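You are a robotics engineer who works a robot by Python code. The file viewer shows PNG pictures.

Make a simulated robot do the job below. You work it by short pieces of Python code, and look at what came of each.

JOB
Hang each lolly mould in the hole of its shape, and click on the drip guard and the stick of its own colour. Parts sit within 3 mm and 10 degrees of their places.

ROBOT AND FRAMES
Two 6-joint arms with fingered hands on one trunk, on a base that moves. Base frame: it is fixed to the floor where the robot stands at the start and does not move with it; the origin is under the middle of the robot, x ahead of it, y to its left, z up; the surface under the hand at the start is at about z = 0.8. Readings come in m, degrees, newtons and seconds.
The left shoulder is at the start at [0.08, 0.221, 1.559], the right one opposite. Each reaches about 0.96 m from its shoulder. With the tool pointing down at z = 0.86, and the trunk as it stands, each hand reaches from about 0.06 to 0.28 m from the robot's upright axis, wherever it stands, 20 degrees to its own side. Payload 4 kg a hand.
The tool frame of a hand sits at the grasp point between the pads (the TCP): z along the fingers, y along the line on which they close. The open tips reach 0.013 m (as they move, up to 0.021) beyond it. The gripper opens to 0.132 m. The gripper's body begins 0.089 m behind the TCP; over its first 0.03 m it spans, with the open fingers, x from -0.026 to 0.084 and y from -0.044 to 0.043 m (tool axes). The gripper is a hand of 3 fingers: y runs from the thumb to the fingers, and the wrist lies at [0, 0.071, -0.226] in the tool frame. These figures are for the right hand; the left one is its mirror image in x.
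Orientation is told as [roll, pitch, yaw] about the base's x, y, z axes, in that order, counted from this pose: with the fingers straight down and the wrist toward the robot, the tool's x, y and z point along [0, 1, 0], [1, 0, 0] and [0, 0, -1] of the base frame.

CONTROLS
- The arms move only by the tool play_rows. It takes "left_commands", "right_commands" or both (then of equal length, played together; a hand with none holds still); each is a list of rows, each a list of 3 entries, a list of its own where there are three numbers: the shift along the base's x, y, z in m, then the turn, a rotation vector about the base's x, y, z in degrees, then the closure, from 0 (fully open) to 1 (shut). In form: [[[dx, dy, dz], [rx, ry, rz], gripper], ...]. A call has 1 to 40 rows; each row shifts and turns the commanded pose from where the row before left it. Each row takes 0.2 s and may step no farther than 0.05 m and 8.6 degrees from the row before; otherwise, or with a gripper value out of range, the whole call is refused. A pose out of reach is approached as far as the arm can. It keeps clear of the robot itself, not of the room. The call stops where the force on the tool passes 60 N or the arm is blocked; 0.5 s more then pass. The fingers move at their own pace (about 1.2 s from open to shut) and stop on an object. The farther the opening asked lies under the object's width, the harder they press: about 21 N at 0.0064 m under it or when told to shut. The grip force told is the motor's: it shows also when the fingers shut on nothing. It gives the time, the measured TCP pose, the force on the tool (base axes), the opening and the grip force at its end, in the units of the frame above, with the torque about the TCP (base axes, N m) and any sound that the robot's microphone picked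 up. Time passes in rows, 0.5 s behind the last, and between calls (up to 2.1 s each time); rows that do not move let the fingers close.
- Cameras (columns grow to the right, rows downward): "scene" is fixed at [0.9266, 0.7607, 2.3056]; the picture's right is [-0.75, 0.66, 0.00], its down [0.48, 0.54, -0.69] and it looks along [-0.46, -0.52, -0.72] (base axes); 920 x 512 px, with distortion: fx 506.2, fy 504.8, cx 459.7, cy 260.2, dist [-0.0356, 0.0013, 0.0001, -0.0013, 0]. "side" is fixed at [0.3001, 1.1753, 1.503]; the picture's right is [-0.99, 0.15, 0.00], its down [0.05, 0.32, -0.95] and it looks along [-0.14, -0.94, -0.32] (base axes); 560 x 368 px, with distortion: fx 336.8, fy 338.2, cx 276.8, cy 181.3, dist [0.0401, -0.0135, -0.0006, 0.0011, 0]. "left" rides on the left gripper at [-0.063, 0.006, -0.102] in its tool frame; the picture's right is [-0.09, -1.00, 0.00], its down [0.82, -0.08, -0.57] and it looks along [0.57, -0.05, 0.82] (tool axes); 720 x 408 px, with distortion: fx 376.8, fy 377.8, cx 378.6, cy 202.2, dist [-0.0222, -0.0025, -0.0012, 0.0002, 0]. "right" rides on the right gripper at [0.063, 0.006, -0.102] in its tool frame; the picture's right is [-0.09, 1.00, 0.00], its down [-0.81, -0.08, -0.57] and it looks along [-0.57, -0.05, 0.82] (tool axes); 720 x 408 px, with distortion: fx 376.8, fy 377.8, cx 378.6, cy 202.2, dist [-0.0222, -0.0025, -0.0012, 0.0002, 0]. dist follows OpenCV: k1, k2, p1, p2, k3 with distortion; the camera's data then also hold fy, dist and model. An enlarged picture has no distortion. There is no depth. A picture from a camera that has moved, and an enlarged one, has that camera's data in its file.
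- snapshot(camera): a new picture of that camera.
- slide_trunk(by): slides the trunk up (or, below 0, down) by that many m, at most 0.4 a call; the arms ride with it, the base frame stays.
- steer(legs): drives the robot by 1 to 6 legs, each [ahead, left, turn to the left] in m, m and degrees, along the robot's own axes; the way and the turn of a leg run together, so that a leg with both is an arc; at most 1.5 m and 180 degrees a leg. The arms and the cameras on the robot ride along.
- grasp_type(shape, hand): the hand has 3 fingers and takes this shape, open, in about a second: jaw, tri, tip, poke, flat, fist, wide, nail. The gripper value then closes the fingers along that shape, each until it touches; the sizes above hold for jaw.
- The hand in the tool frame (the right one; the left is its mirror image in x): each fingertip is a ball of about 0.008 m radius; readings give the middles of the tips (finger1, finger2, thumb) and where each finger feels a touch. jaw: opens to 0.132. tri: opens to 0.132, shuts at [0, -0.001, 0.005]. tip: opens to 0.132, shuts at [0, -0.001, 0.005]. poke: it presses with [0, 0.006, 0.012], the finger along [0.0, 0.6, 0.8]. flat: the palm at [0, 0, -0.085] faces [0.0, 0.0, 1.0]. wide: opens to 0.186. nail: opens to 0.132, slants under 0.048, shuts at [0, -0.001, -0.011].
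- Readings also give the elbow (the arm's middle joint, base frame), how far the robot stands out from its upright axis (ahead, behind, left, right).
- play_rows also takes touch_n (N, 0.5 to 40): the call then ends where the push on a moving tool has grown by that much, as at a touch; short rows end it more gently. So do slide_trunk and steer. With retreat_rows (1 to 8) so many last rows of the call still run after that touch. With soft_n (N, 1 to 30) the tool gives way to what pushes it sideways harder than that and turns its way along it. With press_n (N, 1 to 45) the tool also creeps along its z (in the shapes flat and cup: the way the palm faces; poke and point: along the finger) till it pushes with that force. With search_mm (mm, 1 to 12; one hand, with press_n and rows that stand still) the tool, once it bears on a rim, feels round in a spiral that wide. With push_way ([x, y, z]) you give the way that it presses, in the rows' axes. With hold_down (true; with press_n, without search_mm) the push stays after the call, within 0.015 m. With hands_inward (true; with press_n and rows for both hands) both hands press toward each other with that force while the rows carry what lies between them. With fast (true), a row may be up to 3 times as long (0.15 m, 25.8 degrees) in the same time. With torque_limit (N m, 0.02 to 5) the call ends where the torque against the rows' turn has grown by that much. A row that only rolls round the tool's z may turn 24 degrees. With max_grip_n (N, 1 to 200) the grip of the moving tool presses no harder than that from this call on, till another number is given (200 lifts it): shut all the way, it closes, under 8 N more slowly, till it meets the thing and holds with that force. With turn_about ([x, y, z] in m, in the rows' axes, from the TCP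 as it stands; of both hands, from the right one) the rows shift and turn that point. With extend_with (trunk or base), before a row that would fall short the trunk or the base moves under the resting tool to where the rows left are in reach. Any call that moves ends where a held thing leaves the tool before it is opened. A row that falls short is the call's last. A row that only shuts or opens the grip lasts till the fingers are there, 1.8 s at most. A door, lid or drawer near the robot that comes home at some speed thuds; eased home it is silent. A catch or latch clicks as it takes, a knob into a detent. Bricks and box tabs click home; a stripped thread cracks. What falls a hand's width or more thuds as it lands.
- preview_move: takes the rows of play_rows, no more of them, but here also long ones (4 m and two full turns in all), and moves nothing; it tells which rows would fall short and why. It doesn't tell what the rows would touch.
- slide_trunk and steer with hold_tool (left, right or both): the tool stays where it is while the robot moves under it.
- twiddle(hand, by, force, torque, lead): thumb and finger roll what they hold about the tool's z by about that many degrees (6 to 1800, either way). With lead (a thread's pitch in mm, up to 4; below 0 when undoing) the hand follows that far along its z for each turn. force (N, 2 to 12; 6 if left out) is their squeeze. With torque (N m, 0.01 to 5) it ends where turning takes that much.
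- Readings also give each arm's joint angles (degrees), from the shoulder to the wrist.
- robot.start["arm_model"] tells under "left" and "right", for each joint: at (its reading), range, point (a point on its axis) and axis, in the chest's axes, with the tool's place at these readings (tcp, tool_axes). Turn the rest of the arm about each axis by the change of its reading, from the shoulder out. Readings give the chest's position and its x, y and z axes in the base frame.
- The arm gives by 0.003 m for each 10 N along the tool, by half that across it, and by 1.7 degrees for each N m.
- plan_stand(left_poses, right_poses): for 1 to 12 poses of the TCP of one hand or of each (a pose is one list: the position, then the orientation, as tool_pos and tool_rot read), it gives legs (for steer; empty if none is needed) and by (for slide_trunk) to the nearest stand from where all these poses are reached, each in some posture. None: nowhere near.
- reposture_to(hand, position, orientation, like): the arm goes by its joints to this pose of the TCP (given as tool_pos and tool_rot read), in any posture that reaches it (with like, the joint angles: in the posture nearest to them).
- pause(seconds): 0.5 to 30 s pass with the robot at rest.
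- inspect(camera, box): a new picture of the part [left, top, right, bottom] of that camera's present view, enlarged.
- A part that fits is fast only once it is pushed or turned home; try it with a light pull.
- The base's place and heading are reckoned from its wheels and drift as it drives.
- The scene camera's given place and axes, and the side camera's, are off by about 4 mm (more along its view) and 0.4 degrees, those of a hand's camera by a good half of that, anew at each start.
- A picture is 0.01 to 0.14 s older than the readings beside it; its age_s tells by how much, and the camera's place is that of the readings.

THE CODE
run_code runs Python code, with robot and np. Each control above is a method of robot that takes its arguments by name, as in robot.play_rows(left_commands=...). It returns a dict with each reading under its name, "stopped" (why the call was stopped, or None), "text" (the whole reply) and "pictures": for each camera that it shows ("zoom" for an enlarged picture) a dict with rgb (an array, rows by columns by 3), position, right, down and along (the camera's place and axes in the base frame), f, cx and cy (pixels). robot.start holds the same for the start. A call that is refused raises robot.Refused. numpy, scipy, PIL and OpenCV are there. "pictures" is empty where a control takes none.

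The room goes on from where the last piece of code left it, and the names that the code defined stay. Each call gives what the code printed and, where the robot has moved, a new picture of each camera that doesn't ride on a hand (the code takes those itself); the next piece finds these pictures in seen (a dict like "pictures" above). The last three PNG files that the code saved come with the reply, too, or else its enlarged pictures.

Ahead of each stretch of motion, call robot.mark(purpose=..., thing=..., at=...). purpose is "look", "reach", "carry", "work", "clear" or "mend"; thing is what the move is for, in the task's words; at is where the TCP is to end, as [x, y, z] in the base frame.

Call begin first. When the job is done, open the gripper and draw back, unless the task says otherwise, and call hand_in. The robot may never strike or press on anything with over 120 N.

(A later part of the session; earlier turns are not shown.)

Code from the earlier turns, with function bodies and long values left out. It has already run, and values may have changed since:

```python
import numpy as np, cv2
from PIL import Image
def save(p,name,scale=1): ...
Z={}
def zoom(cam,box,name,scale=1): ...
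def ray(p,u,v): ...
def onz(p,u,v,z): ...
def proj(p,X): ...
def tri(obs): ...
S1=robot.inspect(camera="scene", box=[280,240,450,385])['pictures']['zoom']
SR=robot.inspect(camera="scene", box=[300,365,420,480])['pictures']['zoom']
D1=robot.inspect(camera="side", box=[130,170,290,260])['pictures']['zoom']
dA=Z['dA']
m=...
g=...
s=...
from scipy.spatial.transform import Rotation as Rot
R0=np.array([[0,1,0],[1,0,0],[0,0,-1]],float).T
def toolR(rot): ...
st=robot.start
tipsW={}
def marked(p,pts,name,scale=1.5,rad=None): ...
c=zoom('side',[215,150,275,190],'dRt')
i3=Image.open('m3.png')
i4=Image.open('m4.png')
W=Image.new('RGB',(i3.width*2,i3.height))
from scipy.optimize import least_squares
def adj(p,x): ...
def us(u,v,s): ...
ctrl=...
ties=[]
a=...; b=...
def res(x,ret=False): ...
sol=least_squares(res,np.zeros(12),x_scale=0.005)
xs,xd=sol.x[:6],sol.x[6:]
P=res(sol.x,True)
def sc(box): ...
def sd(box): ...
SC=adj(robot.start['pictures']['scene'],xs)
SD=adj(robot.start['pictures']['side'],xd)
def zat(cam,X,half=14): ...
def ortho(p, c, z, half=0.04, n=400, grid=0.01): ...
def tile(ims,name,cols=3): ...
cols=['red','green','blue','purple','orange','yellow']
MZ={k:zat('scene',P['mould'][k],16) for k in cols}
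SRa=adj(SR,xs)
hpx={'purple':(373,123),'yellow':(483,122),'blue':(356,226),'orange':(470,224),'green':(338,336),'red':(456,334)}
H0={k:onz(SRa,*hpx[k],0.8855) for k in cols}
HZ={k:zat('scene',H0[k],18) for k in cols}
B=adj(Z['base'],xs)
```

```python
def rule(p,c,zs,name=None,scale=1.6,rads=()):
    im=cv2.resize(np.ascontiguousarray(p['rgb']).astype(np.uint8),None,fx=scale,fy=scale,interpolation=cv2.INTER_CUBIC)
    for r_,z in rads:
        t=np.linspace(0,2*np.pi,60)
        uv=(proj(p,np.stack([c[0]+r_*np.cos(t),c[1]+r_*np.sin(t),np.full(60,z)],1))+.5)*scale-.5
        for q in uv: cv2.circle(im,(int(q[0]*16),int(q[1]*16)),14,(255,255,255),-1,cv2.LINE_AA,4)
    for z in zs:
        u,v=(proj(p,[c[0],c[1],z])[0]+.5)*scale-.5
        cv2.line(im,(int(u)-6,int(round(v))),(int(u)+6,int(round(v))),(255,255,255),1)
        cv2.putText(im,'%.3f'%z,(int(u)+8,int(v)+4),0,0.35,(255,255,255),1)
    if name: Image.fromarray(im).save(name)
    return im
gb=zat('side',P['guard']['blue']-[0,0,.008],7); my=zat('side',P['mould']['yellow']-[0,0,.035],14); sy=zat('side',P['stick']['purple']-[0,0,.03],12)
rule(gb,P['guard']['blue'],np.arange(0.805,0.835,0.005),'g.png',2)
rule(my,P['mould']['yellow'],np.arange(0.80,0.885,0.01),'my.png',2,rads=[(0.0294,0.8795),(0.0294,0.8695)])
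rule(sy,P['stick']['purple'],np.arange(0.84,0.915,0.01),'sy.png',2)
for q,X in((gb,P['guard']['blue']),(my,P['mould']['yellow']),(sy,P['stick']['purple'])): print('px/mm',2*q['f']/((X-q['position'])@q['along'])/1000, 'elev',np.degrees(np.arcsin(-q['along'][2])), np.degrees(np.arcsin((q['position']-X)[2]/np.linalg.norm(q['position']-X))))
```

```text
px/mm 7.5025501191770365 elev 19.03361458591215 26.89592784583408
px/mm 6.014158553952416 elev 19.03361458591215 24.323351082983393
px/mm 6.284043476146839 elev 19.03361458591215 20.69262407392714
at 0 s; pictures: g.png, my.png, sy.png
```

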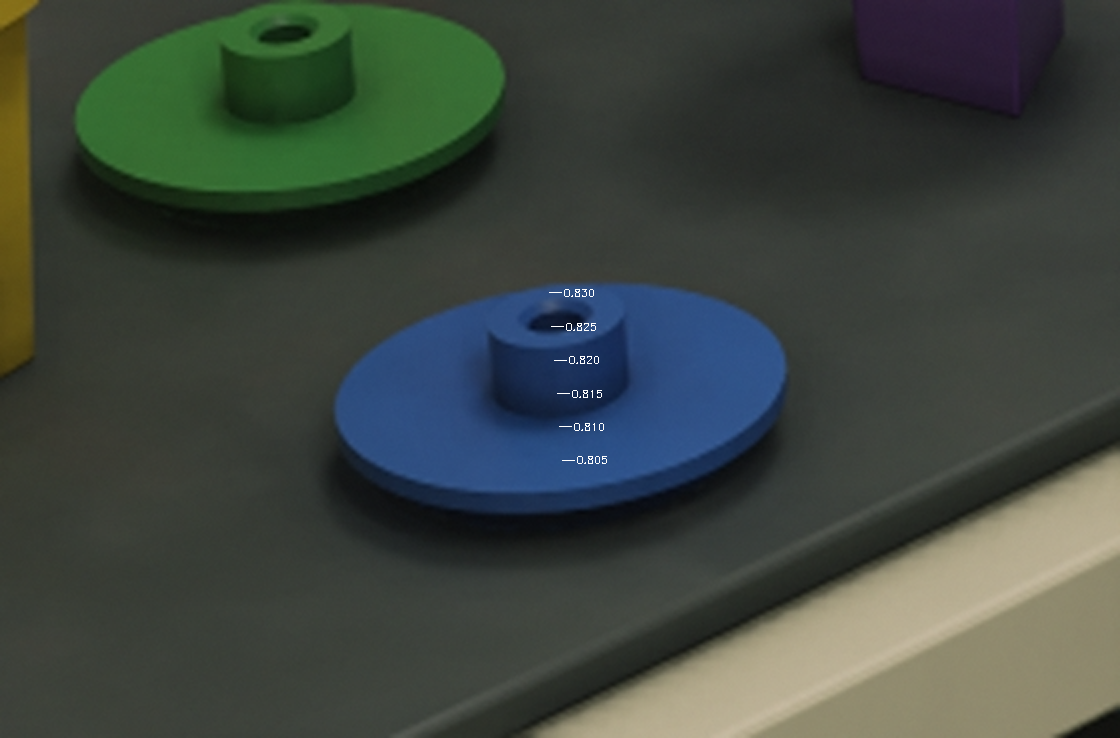

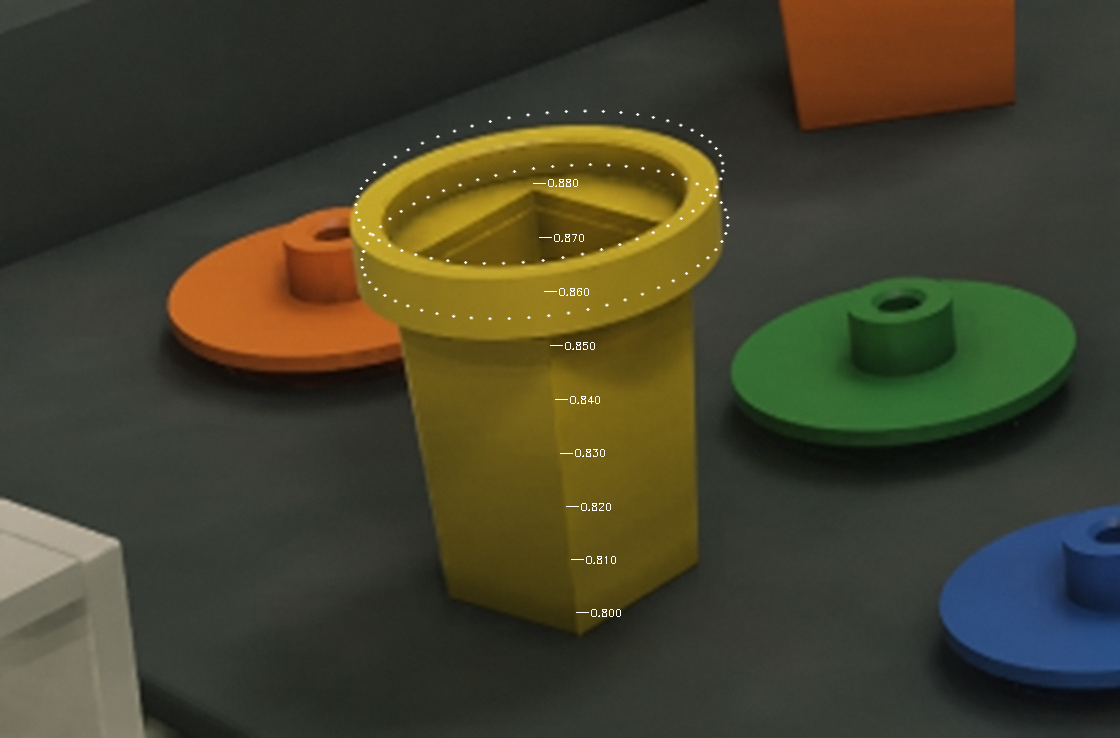

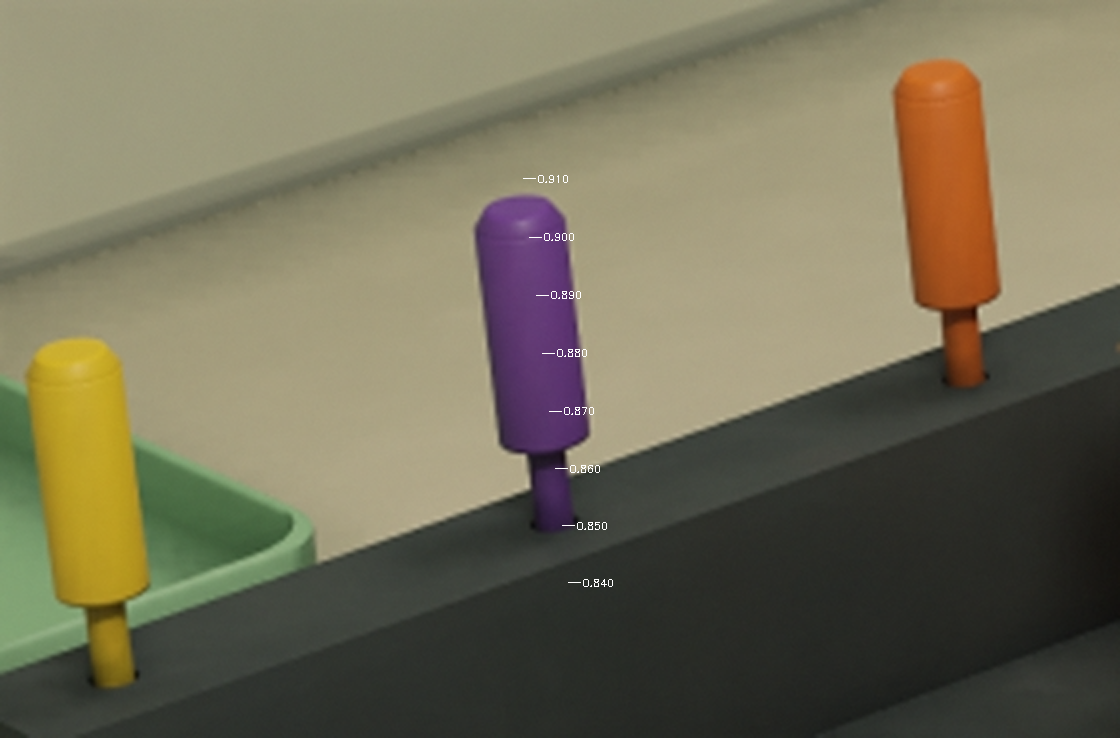

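```python
AM=robot.start['arm_model']
def fk(h,q,full=False):
    M=AM[h]; R=np.eye(3); t=np.zeros(3); pts=[]; axs=[]
    for i in range(7):
        ax=np.array(M['axis'][i]); pt=np.array(M['point'][i])
        pts.append(R@pt+t)
        if np.linalg.norm(ax)<.5: axs.append(np.zeros(3)); continue
        ax=ax/np.linalg.norm(ax); axs.append(R@ax)
        a=np.radians(q[i]-M['at'][i]); K=np.array([[0,-ax[2],ax[1]],[ax[2],0,-ax[0]],[-ax[1],ax[0],0]])
        Ri=np.eye(3)+np.sin(a)*K+(1-np.cos(a))*K@K
        t=R@(pt-Ri@pt)+t; R=R@Ri
    p=R@np.array(M['tcp'])+t; T=R@np.array(M['tool_axes']).T
    return (p,T,np.array(pts),np.array(axs)) if full else (p,T)
def ik(h,p,T,q0,it=40):
    q=np.array(q0,float)
    for _ in range(it):
        pp,TT,pts,axs=fk(h,q,True)
        e=np.r_[p-pp,0.3*Rot.from_matrix(T@TT.T).as_rotvec()]
        if np.linalg.norm(e)<2e-4: return q,True
        J=np.vstack([np.cross(axs,pp-pts).T,0.3*axs.T])
        dq=J.T@np.linalg.solve(J@J.T+1e-5*np.eye(6),e); dq=np.degrees(dq); mx=np.abs(dq).max()
        q+=dq*min(1,25/mx)
    return q,False
def margin(h,q):
    rg=np.array(AM[h]['range']); mm=np.minimum(q-rg[:,0],rg[:,1]-q); mm[2]=999; return mm
def Rz(d): return Rot.from_euler('z',d,degrees=True).as_matrix()
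# reach map in the chest frame: radius from shoulder axis, depth under chest, yaw relative to the arm plane
for dz in (0.30,0.36,0.42,0.48,0.54,0.6):
    print('dz',dz)
    for rr in (0.3,0.4,0.5,0.6,0.7):
        out=[]
        q=[0,10,0,80,0,-90,0]
        for yaw in range(0,181,20):
            q,ok=ik('right',np.array([0.076+rr,-0.2193,-dz]),toolR([0,0,yaw]),q)
            out.append('%4.0f'%margin('right',q).min() if ok else '   x')
            if not ok: q=[0,10,0,80,0,-90,0]
        print('  r',rr,' '.join(out))
```

```text
dz 0.3
  r 0.3  -73  -77  -86  -94 -103 -111 -117 -123 -127 -129
  r 0.4  -64  -54  -43  -33  -23  -14   -7   -1    3   -8
  r 0.5  -53  -48  -38  -28  -17   -8    0    7    6   -8
  r 0.6  -37  -34  -27  -19   -9    1    9   16    9   -8
  r 0.7    x    x    x    x   12   15   23   29   12   -8
dz 0.36
  r 0.3  -62  -54  -44  -33  -23  -13   -3    1   -1   -8
  r 0.4  -55  -50  -40  -29  -19   -9    1    8    8   -8
  r 0.5  -46  -42  -34  -23  -13   -3    7   14    9   -8
  r 0.6  -29  -27  -22  -13   -4    6   15   23   11   -8
  r 0.7    x    x    x    x    x   21   28   34   13   -8
dz 0.42
  r 0.3  -52  -48  -38  -28  -17   -5    6    7    5   -8
  r 0.4  -47  -43  -34  -24  -13   -2    9   18   11   -8
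  r 0.5  -37  -35  -27  -18   -7    4   14   23   11   -8
  r 0.6  -20  -19  -14   -7    2   12   22   30   13   -8
  r 0.7    x    x    x    x    x   21   36   38   16   -8
dz 0.48
  r 0.3  -42  -39  -31  -21  -10    2   15   14   12   -8
  r 0.4  -37  -35  -27  -17   -6    5   17   27   14   -8
  r 0.5  -29  -26  -20  -11   -1   10   21   31   14   -8
  r 0.6   -7   -7   -5    1    9   19   29   36   15   -8
  r 0.7    x    x    x    x    x    x   26   41   19   -8
dz 0.54
  r 0.3  -31  -29  -23  -13   -2   10   23   22   19   -8
  r 0.4  -28  -26  -19  -10    1   13   25   36   17   -8
  r 0.5  -19  -17  -12   -4    6   17   29   38   16   -8
  r 0.6    x    x    x   12   17   26   37   41   18   -8
  r 0.7    x    x    x    x    x    x    x   17   24   -8
dz 0.6
  r 0.3  -22  -19  -14   -5    5   18   31   32   23   -8
  r 0.4  -18  -16  -11   -2    8   20   33   43   20   -8
  r 0.5   -8   -6   -2    5   14   25   37   43   20   -8
  r 0.6    x    x    x    x   11   36   45   47   21   -8
  r 0.7    x    x    x    x    x    x    x    x    x    x
at 0 s; pictures: none, as the robot has not moved
```

```python
S1a=adj(S1,xs)
gpx={'red':(439,123),'green':(485,341),'blue':(573,376),'purple':(550,111),'orange':(374,369),'yellow':(437,178)}
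G0={k:onz(S1a,*gpx[k],0.827) for k in cols}
M0={k:P['mould'][k].copy() for k in cols}; K0={k:P['stick'][k].copy() for k in cols}
e1=onz(S1a,702,109,0.803); e2=onz(SRa,588,505,0.803); print('edge',e1,e2,np.degrees(np.arctan2(*(e2-e1)[1::-1])))
ua=(e2-e1)[:2]/np.linalg.norm((e2-e1)[:2]); un=np.array([ua[1],-ua[0]]); print('edge n',e1[:2]@un)
for nm,D in(('M',M0),('G',G0),('K',K0),('H',H0)):
    for k in cols: print(nm,k,D[k], 'a,n',round(D[k][:2]@ua,3),round(D[k][:2]@un,3))
# closed-form-like table of the yaw window: branch with joint 6 negative
def solve_rel(rr,dz,yaw):
    q=[0,20,0,60,-20*np.sign(yaw),-80,yaw*0.9*SG]
    q,ok=ik('right',np.array([0.076+rr,-0.2193,-dz]),toolR([0,0,yaw]),q,60)
    return q,ok
q,ok=ik('right',np.array([0.576,-0.2193,-0.55]),toolR([0,0,30]),[0,10,0,80,0,-90,0]);print(q);SG=np.sign(q[6])
for dz in (0.5,0.56,0.62,0.68,0.74):
    print('dz',dz)
    for rr in (0.2,0.25,0.3,0.4,0.5,0.55,0.6,0.65,0.7):
        out=[]
        for yaw in range(0,181,15):
            q,ok=solve_rel(rr,dz,yaw)
            out.append('%4.0f'%margin('right',q).min() if ok else '   x')
        print('  r %.2f'%rr,' '.join(out), np.round(solve_rel(rr,dz,135)[0]))
```

```text
edge [ 0.082  -0.3607  0.803 ] [0.7061 0.2028 0.803 ] 42.0781377741423
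edge n 0.32266427450784824
M red [ 0.2161 -0.3469  0.8793] a,n -0.072 0.402
M green [ 0.2955 -0.4181  0.8794] a,n -0.061 0.508
M blue [ 0.3274 -0.3376  0.879 ] a,n 0.017 0.47
M purple [ 0.3717 -0.2579  0.8784] a,n 0.103 0.44
M orange [ 0.4767 -0.3687  0.8803] a,n 0.107 0.593
M yellow [ 0.5146 -0.1784  0.8799] a,n 0.262 0.477
G red [ 0.3343 -0.5205  0.827 ] a,n -0.101 0.61
G green [ 0.4642 -0.2365  0.827 ] a,n 0.186 0.487
G blue [ 0.4218 -0.1438  0.827 ] a,n 0.217 0.389
G purple [ 0.2285 -0.4536  0.827 ] a,n -0.134 0.49
G orange [ 0.5674 -0.2807  0.827 ] a,n 0.233 0.589
G yellow [ 0.3812 -0.4526  0.827 ] a,n -0.02 0.591
K red [ 0.3646 -0.5764  0.9071] a,n -0.116 0.672
K green [ 0.4807 -0.4734  0.9065] a,n 0.04 0.673
K blue [ 0.4225 -0.5252  0.9067] a,n -0.038 0.673
K purple [ 0.5951 -0.3705  0.9051] a,n 0.193 0.674
K orange [ 0.5387 -0.4203  0.9081] a,n 0.118 0.673
K yellow [ 0.6542 -0.3187  0.9056] a,n 0.272 0.675
H red [0.7196 0.0848 0.8855] a,n 0.591 0.419
H green [0.7795 0.0347 0.8855] a,n 0.602 0.497
H blue [ 0.7292 -0.0253  0.8855] a,n 0.524 0.507
H purple [ 0.6785 -0.0857  0.8855] a,n 0.446 0.518
H orange [0.6691 0.0248 0.8855] a,n 0.513 0.43
H yellow [ 0.6188 -0.035   0.8855] a,n 0.436 0.441
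[  -3.6503   29.5054    0.       63.7186  -21.2623 -128.3226  -34.3739]
dz 0.5
  r 0.20  -38  -36  -32  -27  -20  -12   -3    7    8    7    6    5   -8 [ -19.  -35.    0.  140.  -35.  -86. -120.]
  r 0.25  -39  -37  -33  -27  -19  -11   -2    8   13   12   10    9   -8 [ -14.  -26.    0.  135.  -33.  -87. -126.]
  r 0.30  -38  -37  -32  -26  -19  -10   -1    8   18   17   16   11   -8 [ -11.  -18.    0.  130.  -32.  -88. -129.]
  r 0.40  -34  -33  -29  -22  -15   -7    2   11   19   28   25    9   -8 [  -8.   -2.    0.  115.  -31.  -87. -133.]
  r 0.50  -26  -24  -21  -16   -9   -1    7   15   24   31   25    9   -8 [  -6.   12.    0.   98.  -30.  -84. -132.]
  r 0.55  -18  -17  -14  -10   -4    3   11   19   27   34   26    9   -8 [  -6.   20.    0.   87.  -30.  -81. -131.]
  r 0.60    x    x   -1   -0    4    9   16   24   31   38   27   10   -8 [  -5.   28.    0.   75.  -30.  -77. -130.]
  r 0.65    x    x    x    x    x    x   25   31   37   44   29   11   -8 [  -5.   37.    0.   59.  -31.  -71. -127.]
  r 0.70    x    x    x    x    x    x    x    x    x   33   33   13   -8 [  -4.   51.    0.   35.  -34.  -61. -120.]
dz 0.56
  r 0.20  -27  -26  -23  -18  -11   -4    5   15   18   16   15   15   -8 [ -19.  -35.    0.  131.  -36.  -78. -114.]
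  r 0.25  -28  -27  -23  -18  -11   -3    6   16   23   21   19   16   -8 [ -14.  -27.    0.  126.  -34.  -78. -120.]
  r 0.30  -28  -27  -23  -18  -11   -3    6   16   26   26   25   14   -8 [ -11.  -19.    0.  121.  -33.  -79. -124.]
  r 0.40  -25  -23  -20  -14   -8    0    9   18   27   36   29   12   -8 [  -8.   -4.    0.  107.  -32.  -79. -127.]
  r 0.50  -16  -15  -12   -7   -1    6   14   23   31   40   29   11   -8 [  -6.   11.    0.   90.  -31.  -75. -127.]
  r 0.55   -6   -5   -3   -0    5   11   18   26   35   43   30   12   -8 [  -6.   19.    0.   78.  -31.  -72. -126.]
  r 0.60    x    x    x    x   14   19   25   32   39   47   31   12   -8 [  -5.   28.    0.   65.  -32.  -68. -124.]
  r 0.65    x    x    x    x    x    x    x   21   36   45   34   14   -8 [  -5.   39.    0.   47.  -34.  -62. -120.]
  r 0.70    x    x    x    x    x    x    x    x    x    x    x   18   -8 [  -4.   58.    0.   10.  -40.  -47. -109.]
dz 0.62
  r 0.20  -17  -16  -13   -9   -3    4   13   23   28   27   26   24   -8 [ -19.  -34.    0.  120.  -38.  -70. -108.]
  r 0.25  -18  -17  -14   -9   -3    5   13   23   33   31   30   19   -8 [ -14.  -27.    0.  116.  -36.  -70. -114.]
  r 0.30  -18  -17  -14   -9   -2    5   14   24   34   36   35   17   -8 [ -11.  -19.    0.  111.  -35.  -70. -118.]
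  r 0.40  -15  -14  -10   -6    1    8   17   26   35   45   34   14   -8 [  -8.   -4.    0.   98.  -33.  -70. -122.]
  r 0.50   -3   -3   -1    3    8   15   22   31   39   48   33   14   -8 [  -6.   11.    0.   79.  -33.  -67. -122.]
  r 0.55    x    x    x   17   17   21   27   35   43   51   35   14   -8 [  -6.   20.    0.   67.  -34.  -64. -120.]
  r 0.60    x    x    x    x    x    x    x   33   43   50   37   16   -8 [  -5.   30.    0.   52.  -35.  -59. -117.]
  r 0.65    x    x    x    x    x    x    x    x    x   17   31   19   -8 [  -5.   48.    0.   19.  -42.  -47. -106.]
  r 0.70    x    x    x    x    x    x    x    x    x    x    x    x    x [  -4.   54.    0.   10.  -40.  -42. -108.]
dz 0.68
  r 0.20   -7   -6   -4    0    6   12   20   30   37   34   32   29   -8 [ -19.  -32.    0.  108.  -40.  -63. -102.]
  r 0.25   -8   -7   -5   -0    6   13   21   31   41   41   39   24   -8 [ -14.  -25.    0.  105.  -38.  -63. -108.]
  r 0.30   -8   -7   -4    0    6   13   22   31   42   47   43   21   -8 [ -11.  -18.    0.  100.  -37.  -63. -112.]
  r 0.40   -3   -3   -0    4   10   17   25   34   43   53   39   18   -8 [  -8.   -3.    0.   86.  -36.  -62. -115.]
  r 0.50    x    x    x   18   20   25   32   39   48   57   39   18   -8 [  -6.   13.    0.   66.  -36.  -58. -115.]
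  r 0.55    x    x    x    x    x    x   22   36   44   50   41   19   -8 [  -6.   23.    0.   52.  -38.  -54. -112.]
  r 0.60    x    x    x    x    x    x    x    x    x   25   34   22   -8 [  -5.   38.    0.   27.  -44.  -45. -103.]
  r 0.65    x    x    x    x    x    x    x    x    x    x    x    x    x [  -5.   48.    0.   11.  -44.  -39. -102.]
  r 0.70    x    x    x    x    x    x    x    x    x    x    x    x    x [  -4.   50.    0.   10.  -37.  -38. -110.]
dz 0.74
  r 0.20    3    4    6    9   14   21   28   37   40   38   36   34   -8 [-19. -28.   0.  96. -44. -56. -95.]
  r 0.25    2    3    5    9   14   21   29   38   47   44   42   29   -8 [ -14.  -22.    0.   92.  -42.  -55. -100.]
  r 0.30    3    4    6   10   15   22   30   39   49   51   49   26   -8 [ -11.  -15.    0.   87.  -41.  -55. -104.]
  r 0.40   11   11   13   16   20   26   34   42   52   62   47   23   -8 [  -8.    0.    0.   72.  -40.  -53. -108.]
  r 0.50    x    x    x    x    x    x   12   32   40   46   49   24   -8 [  -6.   18.    0.   48.  -43.  -48. -104.]
  r 0.55    x    x    x    x    x    x    x    x    x   18   30   29   -8 [ -6.  35.   0.  20. -52. -39. -92.]
  r 0.60    x    x    x    x    x    x    x    x    x    x    x    x    x [ -5.  40.   0.  14. -45. -37. -99.]
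  r 0.65    x    x    x    x    x    x    x    x    x    x    x    x    x [  -5.   44.    0.   10.  -41.  -33. -105.]
  r 0.70    x    x    x    x    x    x    x    x    x    x    x    x    x [  -4.   47.    0.   10.  -34.  -32. -114.]
at 0 s; pictures: none, as the robot has not moved
```

```python
def window(pos,chest,mg=6):
    p=np.array(pos)-chest; az=np.degrees(np.arctan2(p[1]+0.2193,p[0]-0.076)); ok_=[]
    for rel in range(45,180,5):
        q,ok=ik('right',p,toolR([0,0,az+rel]),[-az,10,0,70,-25,-70,-rel*0.9],60)
        if ok and margin('right',q).min()>mg and q[3]>20: ok_.append(az+rel)
    return (round(min(ok_)),round(max(ok_))) if ok_ else None
for (ba,bn,cz) in [(0.26,-0.04,1.559),(0.26,-0.05,1.53)]:
    bxy=ba*ua+bn*un; chest=np.array([bxy[0]+0.003,bxy[1],cz]); print('base',bxy,cz)
    for k in cols:
        print(k,'M',window([*M0[k][:2],0.886],chest),window([*M0[k][:2],0.98],chest),'G',window([*G0[k][:2],0.832],chest),'K',window([*K0[k][:2],0.90],chest),window([*K0[k][:2],0.99],chest),'H',window([*H0[k][:2],0.905],chest),window([*H0[k][:2],1.03],chest))
```

```text
base [0.1662 0.2039] 1.559
red M (-30, 75) (-10, 75) G (15, 90) K (17, 92) (-33, 87) H (57, 182) (97, 177)
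green M (-28, 87) (2, 82) G (0, 125) K (-18, 107) (7, 102) H (65, 175) (85, 170)
blue M (-11, 94) (9, 94) G (9, 134) K (-6, 99) (-6, 94) H (44, 169) (84, 164)
purple M (3, 108) (28, 108) G (-47, 78) K (0, 125) (30, 120) H (46, 161) (81, 156)
orange M (-7, 113) (23, 108) G (6, 131) K (-9, 116) (21, 111) H (65, 175) (95, 170)
yellow M (34, 139) (54, 139) G (-28, 97) K (8, 133) (38, 128) H (62, 167) (92, 162)
base [0.1595 0.2113] 1.53
red M (-24, 76) (-4, 71) G (1, 91) K (8, 93) (-17, 88) H (71, 181) (101, 176)
green M (-17, 88) (8, 83) G (10, 125) K (-18, 107) (17, 102) H (50, 175) (90, 170)
blue M (-5, 95) (15, 90) G (18, 133) K (-15, 100) (5, 95) H (53, 168) (88, 163)
purple M (13, 108) (33, 108) G (-46, 79) K (0, 125) (35, 120) H (55, 160) (85, 155)
orange M (3, 113) (28, 108) G (5, 130) K (-9, 116) (26, 111) H (74, 174) (99, 169)
yellow M (38, 138) (63, 133) G (-27, 98) K (8, 133) (43, 128) H (71, 166) (96, 161)
at 0 s; pictures: none, as the robot has not moved
```

```python
GZ={k:zat('scene',G0[k]-[0,0,.005],14) for k in cols}
KZ={k:zat('scene',K0[k]-[0,0,.02],16) for k in cols}
KD={k:zat('side',K0[k]-[0,0,.03],12) for k in cols}
MD={k:zat('side',M0[k]-[0,0,.035],14) for k in cols}
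GD={k:zat('side',G0[k]-[0,0,.008],10) for k in cols}
robot.mark(purpose="reach",thing="green lolly mould (step to a stand that reaches the mat and the rack)",at=[0.381,-0.42,0.941])
r=robot.steer(legs=[[0.166,0.204,0]])
print(r['text']); last=r
c0=robot.snapshot(camera='right')['pictures']['right']; save(c0,'c0.png',1.5)
```

```text
time: 2.8
left_tool_pos: [0.7676, 0.424, 0.9439]
left_tool_rot: [0.1, -0.1, -0.3]
left_contact_force: [0.2, 0.6, 0.8]
left_wrist_torque: [0.0, 0.01, 0.02]
left_width: 0.1315
left_finger_force: 0.1
left_shape: jaw
left_fingertips: [[-0.0108, 0.0739, 0.0054], [0.0114, 0.0742, 0.0062], [-0.0001, -0.0755, 0.0049]]
left_joint angles: [0.0, 39.2, 0.0, 36.3, 0.0, -115.6, 0.0]
left_elbow: [0.5193, 0.4223, 1.2893]
right_tool_pos: [0.3807, -0.4206, 0.9412]
right_tool_rot: [0.1, 0.1, -0.2]
right_contact_force: [-0.4, 0.6, 0.4]
right_wrist_torque: [0.0, 0.0, 0.0]
right_width: 0.1319
right_finger_force: 0.0
right_shape: jaw
right_fingertips: [[0.012, 0.0743, 0.0049], [-0.0127, 0.0741, 0.0058], [0.0006, -0.0754, 0.0049]]
right_joint angles: [63.3, 11.0, 0.0, 80.5, -37.1, -108.0, -69.8]
right_elbow: [0.2962, -0.1139, 1.1992]
trunk travel left (down, up): [-0.811, 0.029]
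robot x, y, heading: [0.1669, 0.2038, -0.1]
stands out: [0.725, 0.29, 0.29, 0.676]
chest position: [0.1709, 0.2037, 1.5589]
chest axes: [[1.0, -0.004, -0.0018], [0.004, 1.0, 0.0016], [0.0018, -0.0016, 1.0]]
at 3 s; pictures: scene, side, c0.png
```

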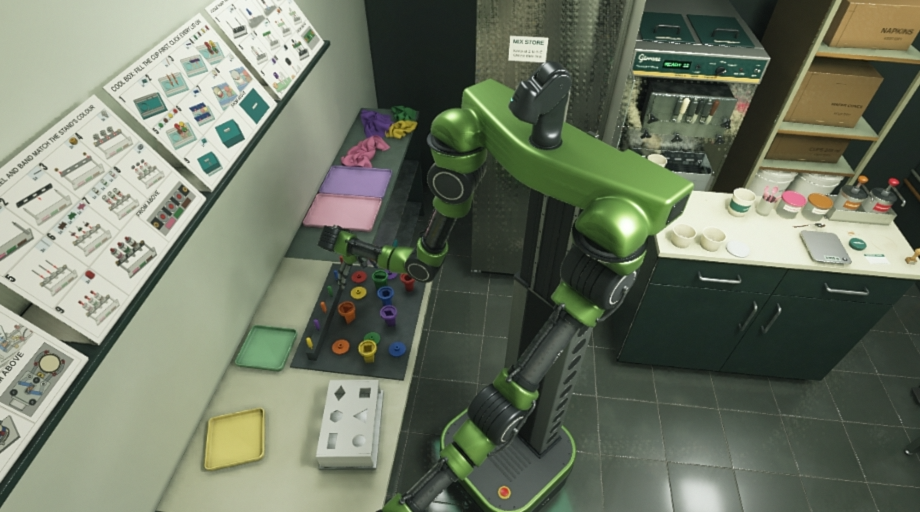

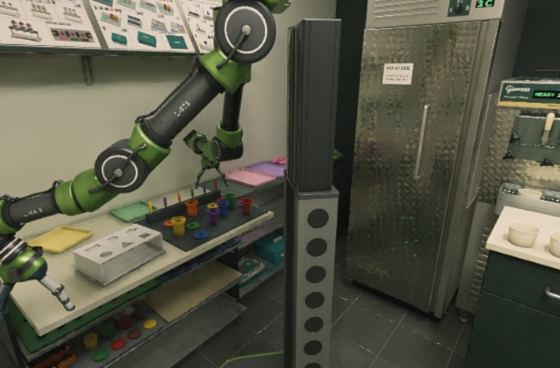

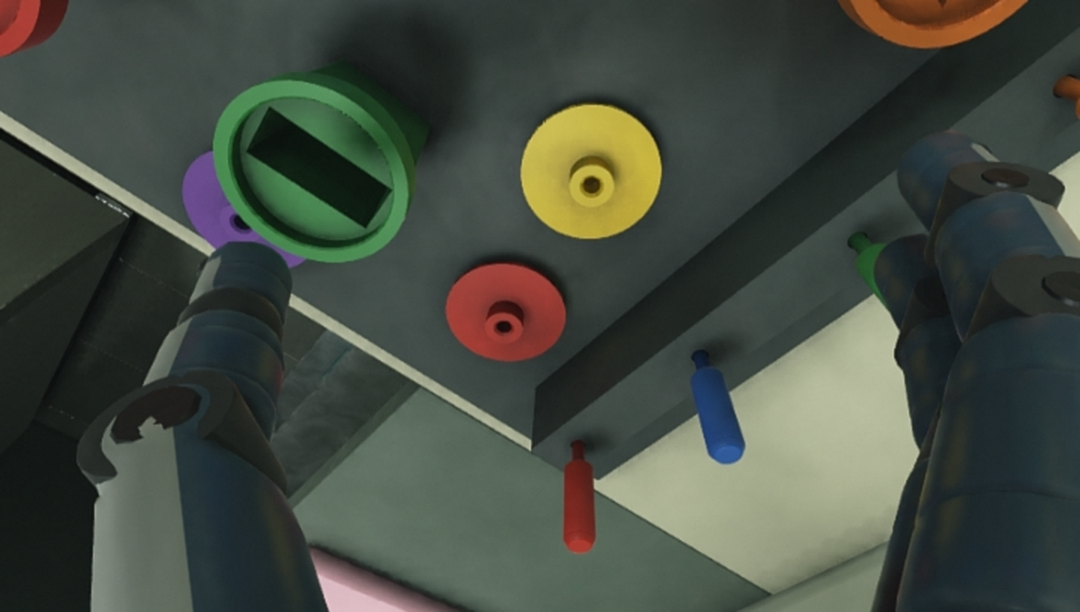

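```python
from scipy.ndimage import map_coordinates, gaussian_filter
def smooth(p,sig=0.8):
    key='_s%g'%sig
    if key not in p: p[key]=gaussian_filter(np.sqrt(p['rgb'].astype(float)+4),(sig,sig,0))
    return p[key]
def edge_search(p,uv,nrm,w,sig=0.8):
    im=smooth(p,sig); t=np.arange(-w,w+.01,0.25)
    U=uv[:,None,:]+t[None,:,None]*nrm[:,None,:]
    H_,W_=im.shape[:2]; inside=(U[...,0].min(1)>1)&(U[...,0].max(1)<W_-2)&(U[...,1].min(1)>1)&(U[...,1].max(1)<H_-2)
    pr=np.stack([map_coordinates(im[...,c],[U[...,1],U[...,0]],order=3,mode='nearest',prefilter=False) for c in range(3)],-1)
    gr=np.linalg.norm(np.gradient(pr,axis=1),axis=2)*4
    i=np.argmax(gr*np.exp(-0.5*(t/(w*0.9))**2),1)
    ar=np.arange(len(i))
    for _ in range(4):
        ii=np.clip(i,1,len(t)-2); i=ii+np.argmax(np.stack([gr[ar,ii-1],gr[ar,ii],gr[ar,ii+1]]),0)-1
    ii=np.clip(i,1,len(t)-2); a,b,c=gr[ar,ii-1],gr[ar,ii],gr[ar,ii+1]
    off=t[ii]+0.25*np.clip(0.5*(a-c)/(a-2*b+c-1e-9),-1,1)
    good=inside&(i>0)&(i<len(t)-1)&(b>0.06)
    return uv+off[:,None]*nrm,good,b
def rays(p,uv):
    uv=np.array(uv,float).reshape(-1,2); fy=p.get('fy',p['f'])
    if p.get('dist') is not None:
        K=np.array([[p['f'],0,p['cx']],[0,fy,p['cy']],[0,0,1]]); xy=cv2.undistortPoints(uv[:,None],K,np.array(p['dist'],float))[:,0]
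    else: xy=(uv-[p['cx'],p['cy']])/[p['f'],fy]
    return np.array(p['along'])+xy[:,:1]*np.array(p['right'])+xy[:,1:]*np.array(p['down'])
def onzs(p,uv,z):
    d=rays(p,uv); o=np.array(p['position']); return o+d*((z-o[2])/d[:,2])[:,None]
def fitcirc(p,c,r,z,ws=(3,1.5,0.8,0.8),free_r=True,ang=None,N=120,sig=None):
    # ws: search widths in mm
    c=np.array(c[:2],float); th=np.linspace(0,2*np.pi,N,endpoint=False) if ang is None else np.radians(ang)
    ppm=p['f']/((np.r_[c,z]-p['position'])@p['along'])/1000
    sig=sig or (0.7 if ppm<3 else 1.2)
    for w in ws:
        X=lambda t:np.stack([c[0]+r*np.cos(t),c[1]+r*np.sin(t),np.full(len(t),z)],1)
        uv=proj(p,X(th)); tg=proj(p,X(th+0.01))-uv; nr=np.stack([tg[:,1],-tg[:,0]],1); nr/=np.linalg.norm(nr,axis=1)[:,None]
        e,good,b=edge_search(p,uv,nr,max(1.5,w*ppm),sig)
        Q=onzs(p,e[good],z)[:,:2]
        f=lambda x:(np.linalg.norm(Q-x[:2],axis=1)-(x[2] if free_r else r))*1000
        s_=least_squares(f,np.r_[c,r],loss='cauchy',f_scale=max(0.15,w*0.2),x_scale=0.001)
        c=s_.x[:2]; r=s_.x[2] if free_r else r
    inl=np.abs(s_.fun)<0.4
    return dict(c=np.r_[c,z],r=r,uv=e[good][inl],n=int(inl.sum()),rms=float(np.sqrt(np.mean(s_.fun[inl]**2))) if inl.any() else 9)
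def crop_overlay(p,fits,c,half=0.04,n=400):
    u,v=proj(p,c)[0]; h=half*p['f']/((np.array(c)-p['position'])@p['along']); s_=n/(2*h)
    A=np.array([[s_,0,n/2-s_*u],[0,s_,n/2-s_*v]])
    im=cv2.warpAffine(np.ascontiguousarray(p['rgb']).astype(np.uint8),A,(n,n),flags=cv2.INTER_CUBIC)
    for f in fits:
        for q in f['uv']:
            q=A@np.r_[q,1]; cv2.circle(im,(int(q[0]*16),int(q[1]*16)),14,(255,255,255),-1,cv2.LINE_AA,4)
        q=A@np.r_[proj(p,f['c'])[0],1]; cv2.drawMarker(im,(int(round(q[0])),int(round(q[1]))),(255,255,255),cv2.MARKER_CROSS,8,1)
    return im
ZM=0.8785; ZG=0.8165
FM={};FG={};ims=[]
for k in cols:
    f=fitcirc(MZ[k],onz(MZ[k],*proj(MZ[k],[M0[k][0]+.001,M0[k][1]+.001,0.8795])[0],ZM),0.0294,ZM,ws=(2,1.5,.8,.8)); FM[k]=f; ims.append(crop_overlay(MZ[k],[f],f['c'],n=300))
    f2=fitcirc(MD[k],f['c'],0.0294,ZM,ws=(1.5,1,.8))
    print('M',k,f['c'],round(f['r'],4),f['n'],'side',f2['c'],round(f2['r'],4),f2['n'])
for k in cols:
    f=fitcirc(GZ[k],G0[k],0.029,ZG,ws=(2,1.5,.8,.8)); FG[k]=f; ims.append(crop_overlay(GZ[k],[f],f['c'],n=300))
    print('G',k,f['c'],round(f['r'],4),f['n'])
tile(ims,'fit.png',4)
print('hand cam: green mould',onz(c0,*us(305,171,1.5),ZM),'yellow guard',onz(c0,*us(591,185,1.5),.8265),'red guard',onz(c0,*us(504,327,1.5),.8265))
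```

```text
M red [ 0.2163 -0.3469  0.8785] 0.0295 115 side [ 0.2163 -0.3453  0.8785] 0.0295 113
M green [ 0.2956 -0.4203  0.8785] 0.0295 119 side [ 0.2953 -0.4185  0.8785] 0.0295 118
M blue [ 0.3278 -0.3374  0.8785] 0.0295 119 side [ 0.3276 -0.3358  0.8785] 0.0295 120
M purple [ 0.3729 -0.2554  0.8785] 0.0295 120 side [ 0.3725 -0.2537  0.8785] 0.0295 112
M orange [ 0.4773 -0.3696  0.8785] 0.0295 120 side [ 0.4766 -0.3671  0.8785] 0.0295 120
M yellow [ 0.5158 -0.177   0.8785] 0.0295 120 side [ 0.5151 -0.1749  0.8785] 0.0295 119
G red [ 0.3338 -0.521   0.8165] 0.0296 120
G green [ 0.465  -0.2375  0.8165] 0.0295 95
G blue [ 0.4221 -0.1439  0.8165] 0.0295 120
G purple [ 0.2308 -0.4556  0.8165] 0.0295 89
G orange [ 0.5672 -0.2813  0.8165] 0.0295 120
G yellow [ 0.3811 -0.4529  0.8165] 0.0295 120
hand cam: green mould [ 0.3012 -0.4134  0.8785] yellow guard [ 0.3881 -0.4489  0.8265] red guard [ 0.3411 -0.5171  0.8265]
at 3 s; pictures: fit.png
```

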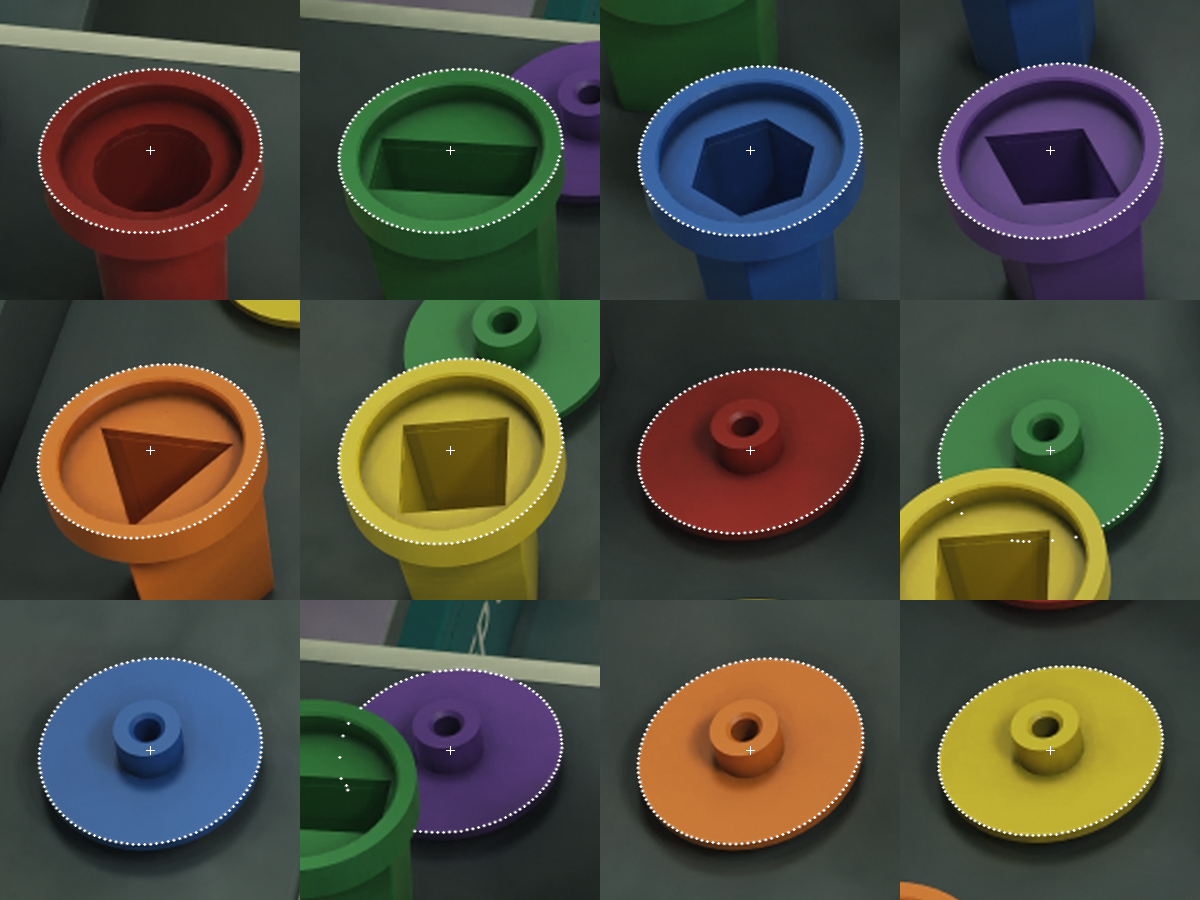

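```python
GRIP=0.0
def cur(): return np.array(last['right_tool_pos']),toolR(last['right_tool_rot'])
def brief(r):
    print('t',r['time'],'stop',r['stopped'],'pos',r['right_tool_pos'],'rot',r['right_tool_rot'],'F',r['right_contact_force'],'w',r['right_width'],'grip',r['right_finger_force'],'trunk',r['trunk travel left (down, up)'])
    known=set(robot.start.keys())
    for l in r['text'].split('\n'):
        if l.split(':')[0] not in known and not l.startswith('left'): print('   >',l)
def mkrows(pos,Rs,gs):
    p0,R_=cur(); rows=[]
    for p_,R1,g_ in zip(pos,Rs,gs):
        rows.append([[float(v) for v in p_-p0],[float(v) for v in Rot.from_matrix(R1@R_.T).as_rotvec(degrees=True)],float(np.clip(g_,0,1))]); p0,R_=p_,R1
    return rows
def play(rows,**kw):
    global last,GRIP
    last=robot.play_rows(right_commands=rows,**kw); GRIP=rows[-1][2]; brief(last); return last
def sstep(t): t=np.clip(t,0,1); return t*t*(3-2*t)
def path(goal,R1,g1=None,up=0,down=0,ztop=None,vmax=0.045,wmax=7.8,gspan=(0.15,0.85)):
    """flowing path: straight up by `up`, an arc over ztop, straight down by `down`; turning and fingers on the way"""
    p0,R_=cur(); goal=np.array(goal,float); g0=GRIP; g1=g0 if g1 is None else g1
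    a=p0+[0,0,up]; b=goal+[0,0,down]
    c1=a.copy(); c2=b.copy()
    if ztop is not None: c1[2]=max(ztop,a[2]); c2[2]=max(ztop,b[2])
    t=np.linspace(0,1,300)[:,None]
    mid=(1-t)**3*a+3*(1-t)**2*t*c1+3*(1-t)*t**2*c2+t**3*b
    w=sstep(t[:,0])
    l=np.linspace(0,1,60)[:,None]
    Pp=np.vstack([p0+(a-p0)*l,mid,b+(goal-b)*l]); W_=np.r_[np.zeros(60),w,np.ones(60)]
    rv=Rot.from_matrix(R1@R_.T).as_rotvec(degrees=True); ang=np.linalg.norm(rv)
    ds=np.linalg.norm(np.diff(Pp,axis=0),axis=1); slow=np.r_[np.full(59,2.0),np.ones(301),np.full(59,2.0)]
    cost=np.r_[0,np.cumsum(np.maximum(ds*slow/vmax,np.diff(W_)*ang/wmax)+1e-9)]; T=cost[-1]
    ramp=min(2.0,T); n=int(np.ceil(T+ramp)); n=max(n,2); tt=np.linspace(0,n,1000); v=np.minimum(1,np.minimum(tt,n-tt)/ramp); S=np.r_[0,np.cumsum((v[1:]+v[:-1])/2)]; S*=T/S[-1]
    s_=np.interp(np.arange(1,n+1),tt,S)
    pos=np.stack([np.interp(s_,cost,Pp[:,i]) for i in range(3)],1); ww=np.interp(s_,cost,W_)
    Rs=[Rot.from_rotvec(rv*x,degrees=True).as_matrix()@R_ for x in ww]
    gs=g0+(g1-g0)*np.clip((ww-gspan[0])/(gspan[1]-gspan[0]),0,1); gs[-1]=g1
    return pos,Rs,gs
def checkpath(pos,Rs):
    q=np.array(last['right_joint angles'],float); C=np.array(last['chest axes']).T; c=np.array(last['chest position']); mm=999; el=999
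    for p_,R_ in zip(pos,Rs):
        q,ok=ik('right',C.T@(p_-c),C.T@R_,q)
        if not ok: return -99,0,q
        mm=min(mm,margin('right',q).min()); el=min(el,q[3])
    return round(mm,1),round(el,1),np.round(q)
def go(goal,yaw,g1=None,R=None,dry=False,kw={},**k):
    pos,Rs,gs=path(goal,toolR([0,0,yaw]) if R is None else R,g1,**k); ck=checkpath(pos,Rs); rows=mkrows(pos,Rs,gs)
    print(len(rows),'rows; joint margin, min elbow, end q',ck)
    if dry: return pos,rows
    assert ck[0]>1
    return play(rows,**kw)
def hand(name=None,scale=1.5):
    p=robot.snapshot(camera='right')['pictures']['right']; p['tool']=cur(); p['tips']=np.array(last['right_fingertips'])
    if name: save(p,name+'.png',scale)
    return p
c0['tool']=cur()
robot.mark(purpose="reach",thing="green lolly mould",at=[0.301,-0.414,0.887])
go([0.301,-0.414,0.925],20,0.42,ztop=0.945)
print(last['right_fingertips'])
c1=hand('c1')
```

```text
5 rows; joint margin, min elbow, end q (np.float64(8.1), np.float64(80.9), array([ 72.,   2.,   0.,  89., -40., -89., -92.]))
t 5.2 stop None pos [0.2996, -0.4124, 0.9269] rot [0.2, 0.2, 19.9] F [0.0, -0.6, 0.7] w 0.0759 grip 0.1 trunk [-0.811, 0.029]
   > right joints allow a turn about the tool's z of: [40.0, -70.0]
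[[0.0114, 0.0453, 0.0052], [-0.0119, 0.0462, 0.005], [-0.0001, -0.0478, 0.004]]
at 5 s; pictures: scene, side, c1.png
```

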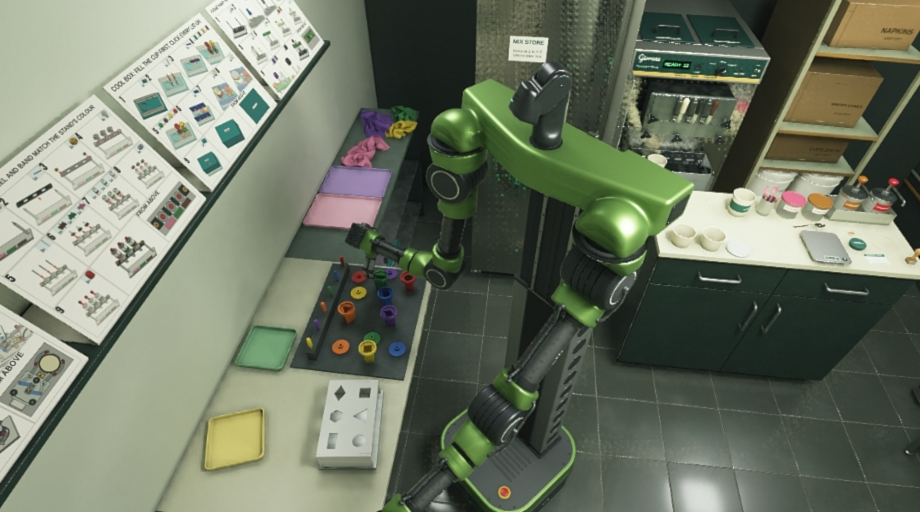

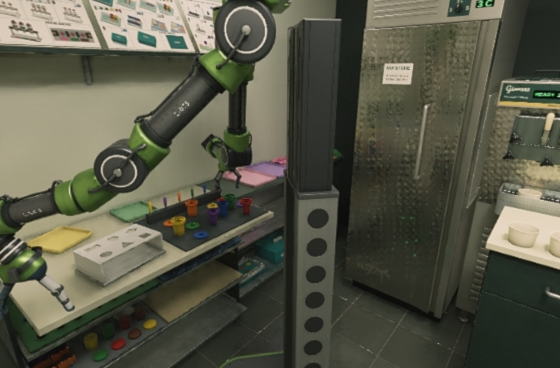

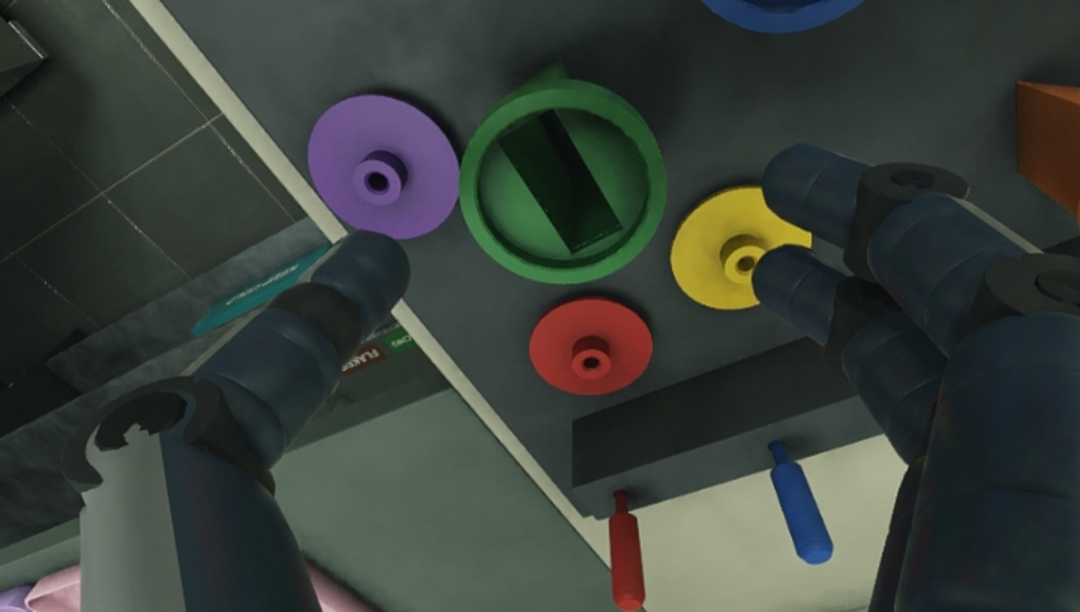

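```python
a=zat('side',cur()[0]+[0,0,0.01],22); b=zat('scene',cur()[0]+[0,0,0.0],22)
tw=cur()[0]+np.array(last['right_fingertips'])@cur()[1].T
marked(a,tw,'ta.png',1.6,0.008); marked(b,tw,'tb.png',1.0,0.008); TA,TB,TW=a,b,tw
dr=np.array([0.0065,0.005,0]); ims=[]
OBS=[]   # (camera kind, picture, feature, edge pixels)
def addobs(kind,p,feat,f,n=16):
    idx=np.linspace(0,len(f['uv'])-1,min(n,len(f['uv']))).astype(int); OBS.append((kind,p,feat,f['uv'][idx]))
for k in cols:
    addobs('s',MZ[k],('M',k),FM[k]); addobs('s',GZ[k],('G',k),FG[k])
    addobs('d',MD[k],('M',k),fitcirc(MD[k],FM[k]['c']+[0,.0017,0],0.0295,ZM,ws=(1.5,1,.8)))
    if k in('blue','green'): addobs('d',GD[k],('G',k),fitcirc(GD[k],FG[k]['c']+[0,.0017,0],0.0295,ZG,ws=(1.2,.8,.8)))
for p,fs in((c0,[('M','green'),('G','yellow'),('G','red')]),(c1,[('M','green'),('G','yellow'),('G','red'),('G','purple')])):
    for t,k in fs:
        z=ZM if t=='M' else ZG
        f=fitcirc(p,(FM if t=='M' else FG)[k]['c']+dr,0.0295,z,ws=(3,2,1,.8)); print(t,k,f['c'],f['c']-(FM if t=='M' else FG)[k]['c'],round(f['r'],5),f['n'],round(f['rms'],2))
        ims.append(crop_overlay(p,[f],f['c'],n=300)); addobs('h',p,(t,k),f)
tile(ims,'fit.png',4)
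```

```text
M green [ 0.3023 -0.4163  0.8785] [0.0068 0.0041 0.    ] 0.02945 120 0.07
G yellow [ 0.3882 -0.4491  0.8165] [0.0071 0.0039 0.    ] 0.02973 120 0.08
G red [ 0.3409 -0.5173  0.8165] [0.0071 0.0037 0.    ] 0.02974 120 0.09
M green [ 0.2992 -0.4161  0.8785] [0.0036 0.0043 0.    ] 0.02954 114 0.08
G yellow [ 0.3855 -0.4487  0.8165] [0.0044 0.0042 0.    ] 0.02981 90 0.1
G red [ 0.3382 -0.5171  0.8165] [0.0044 0.0039 0.    ] 0.02981 120 0.08
G purple [ 0.235  -0.4511  0.8165] [0.0042 0.0046 0.    ] 0.02962 103 0.09
at 5 s; pictures: ta.png, tb.png, fit.png
```

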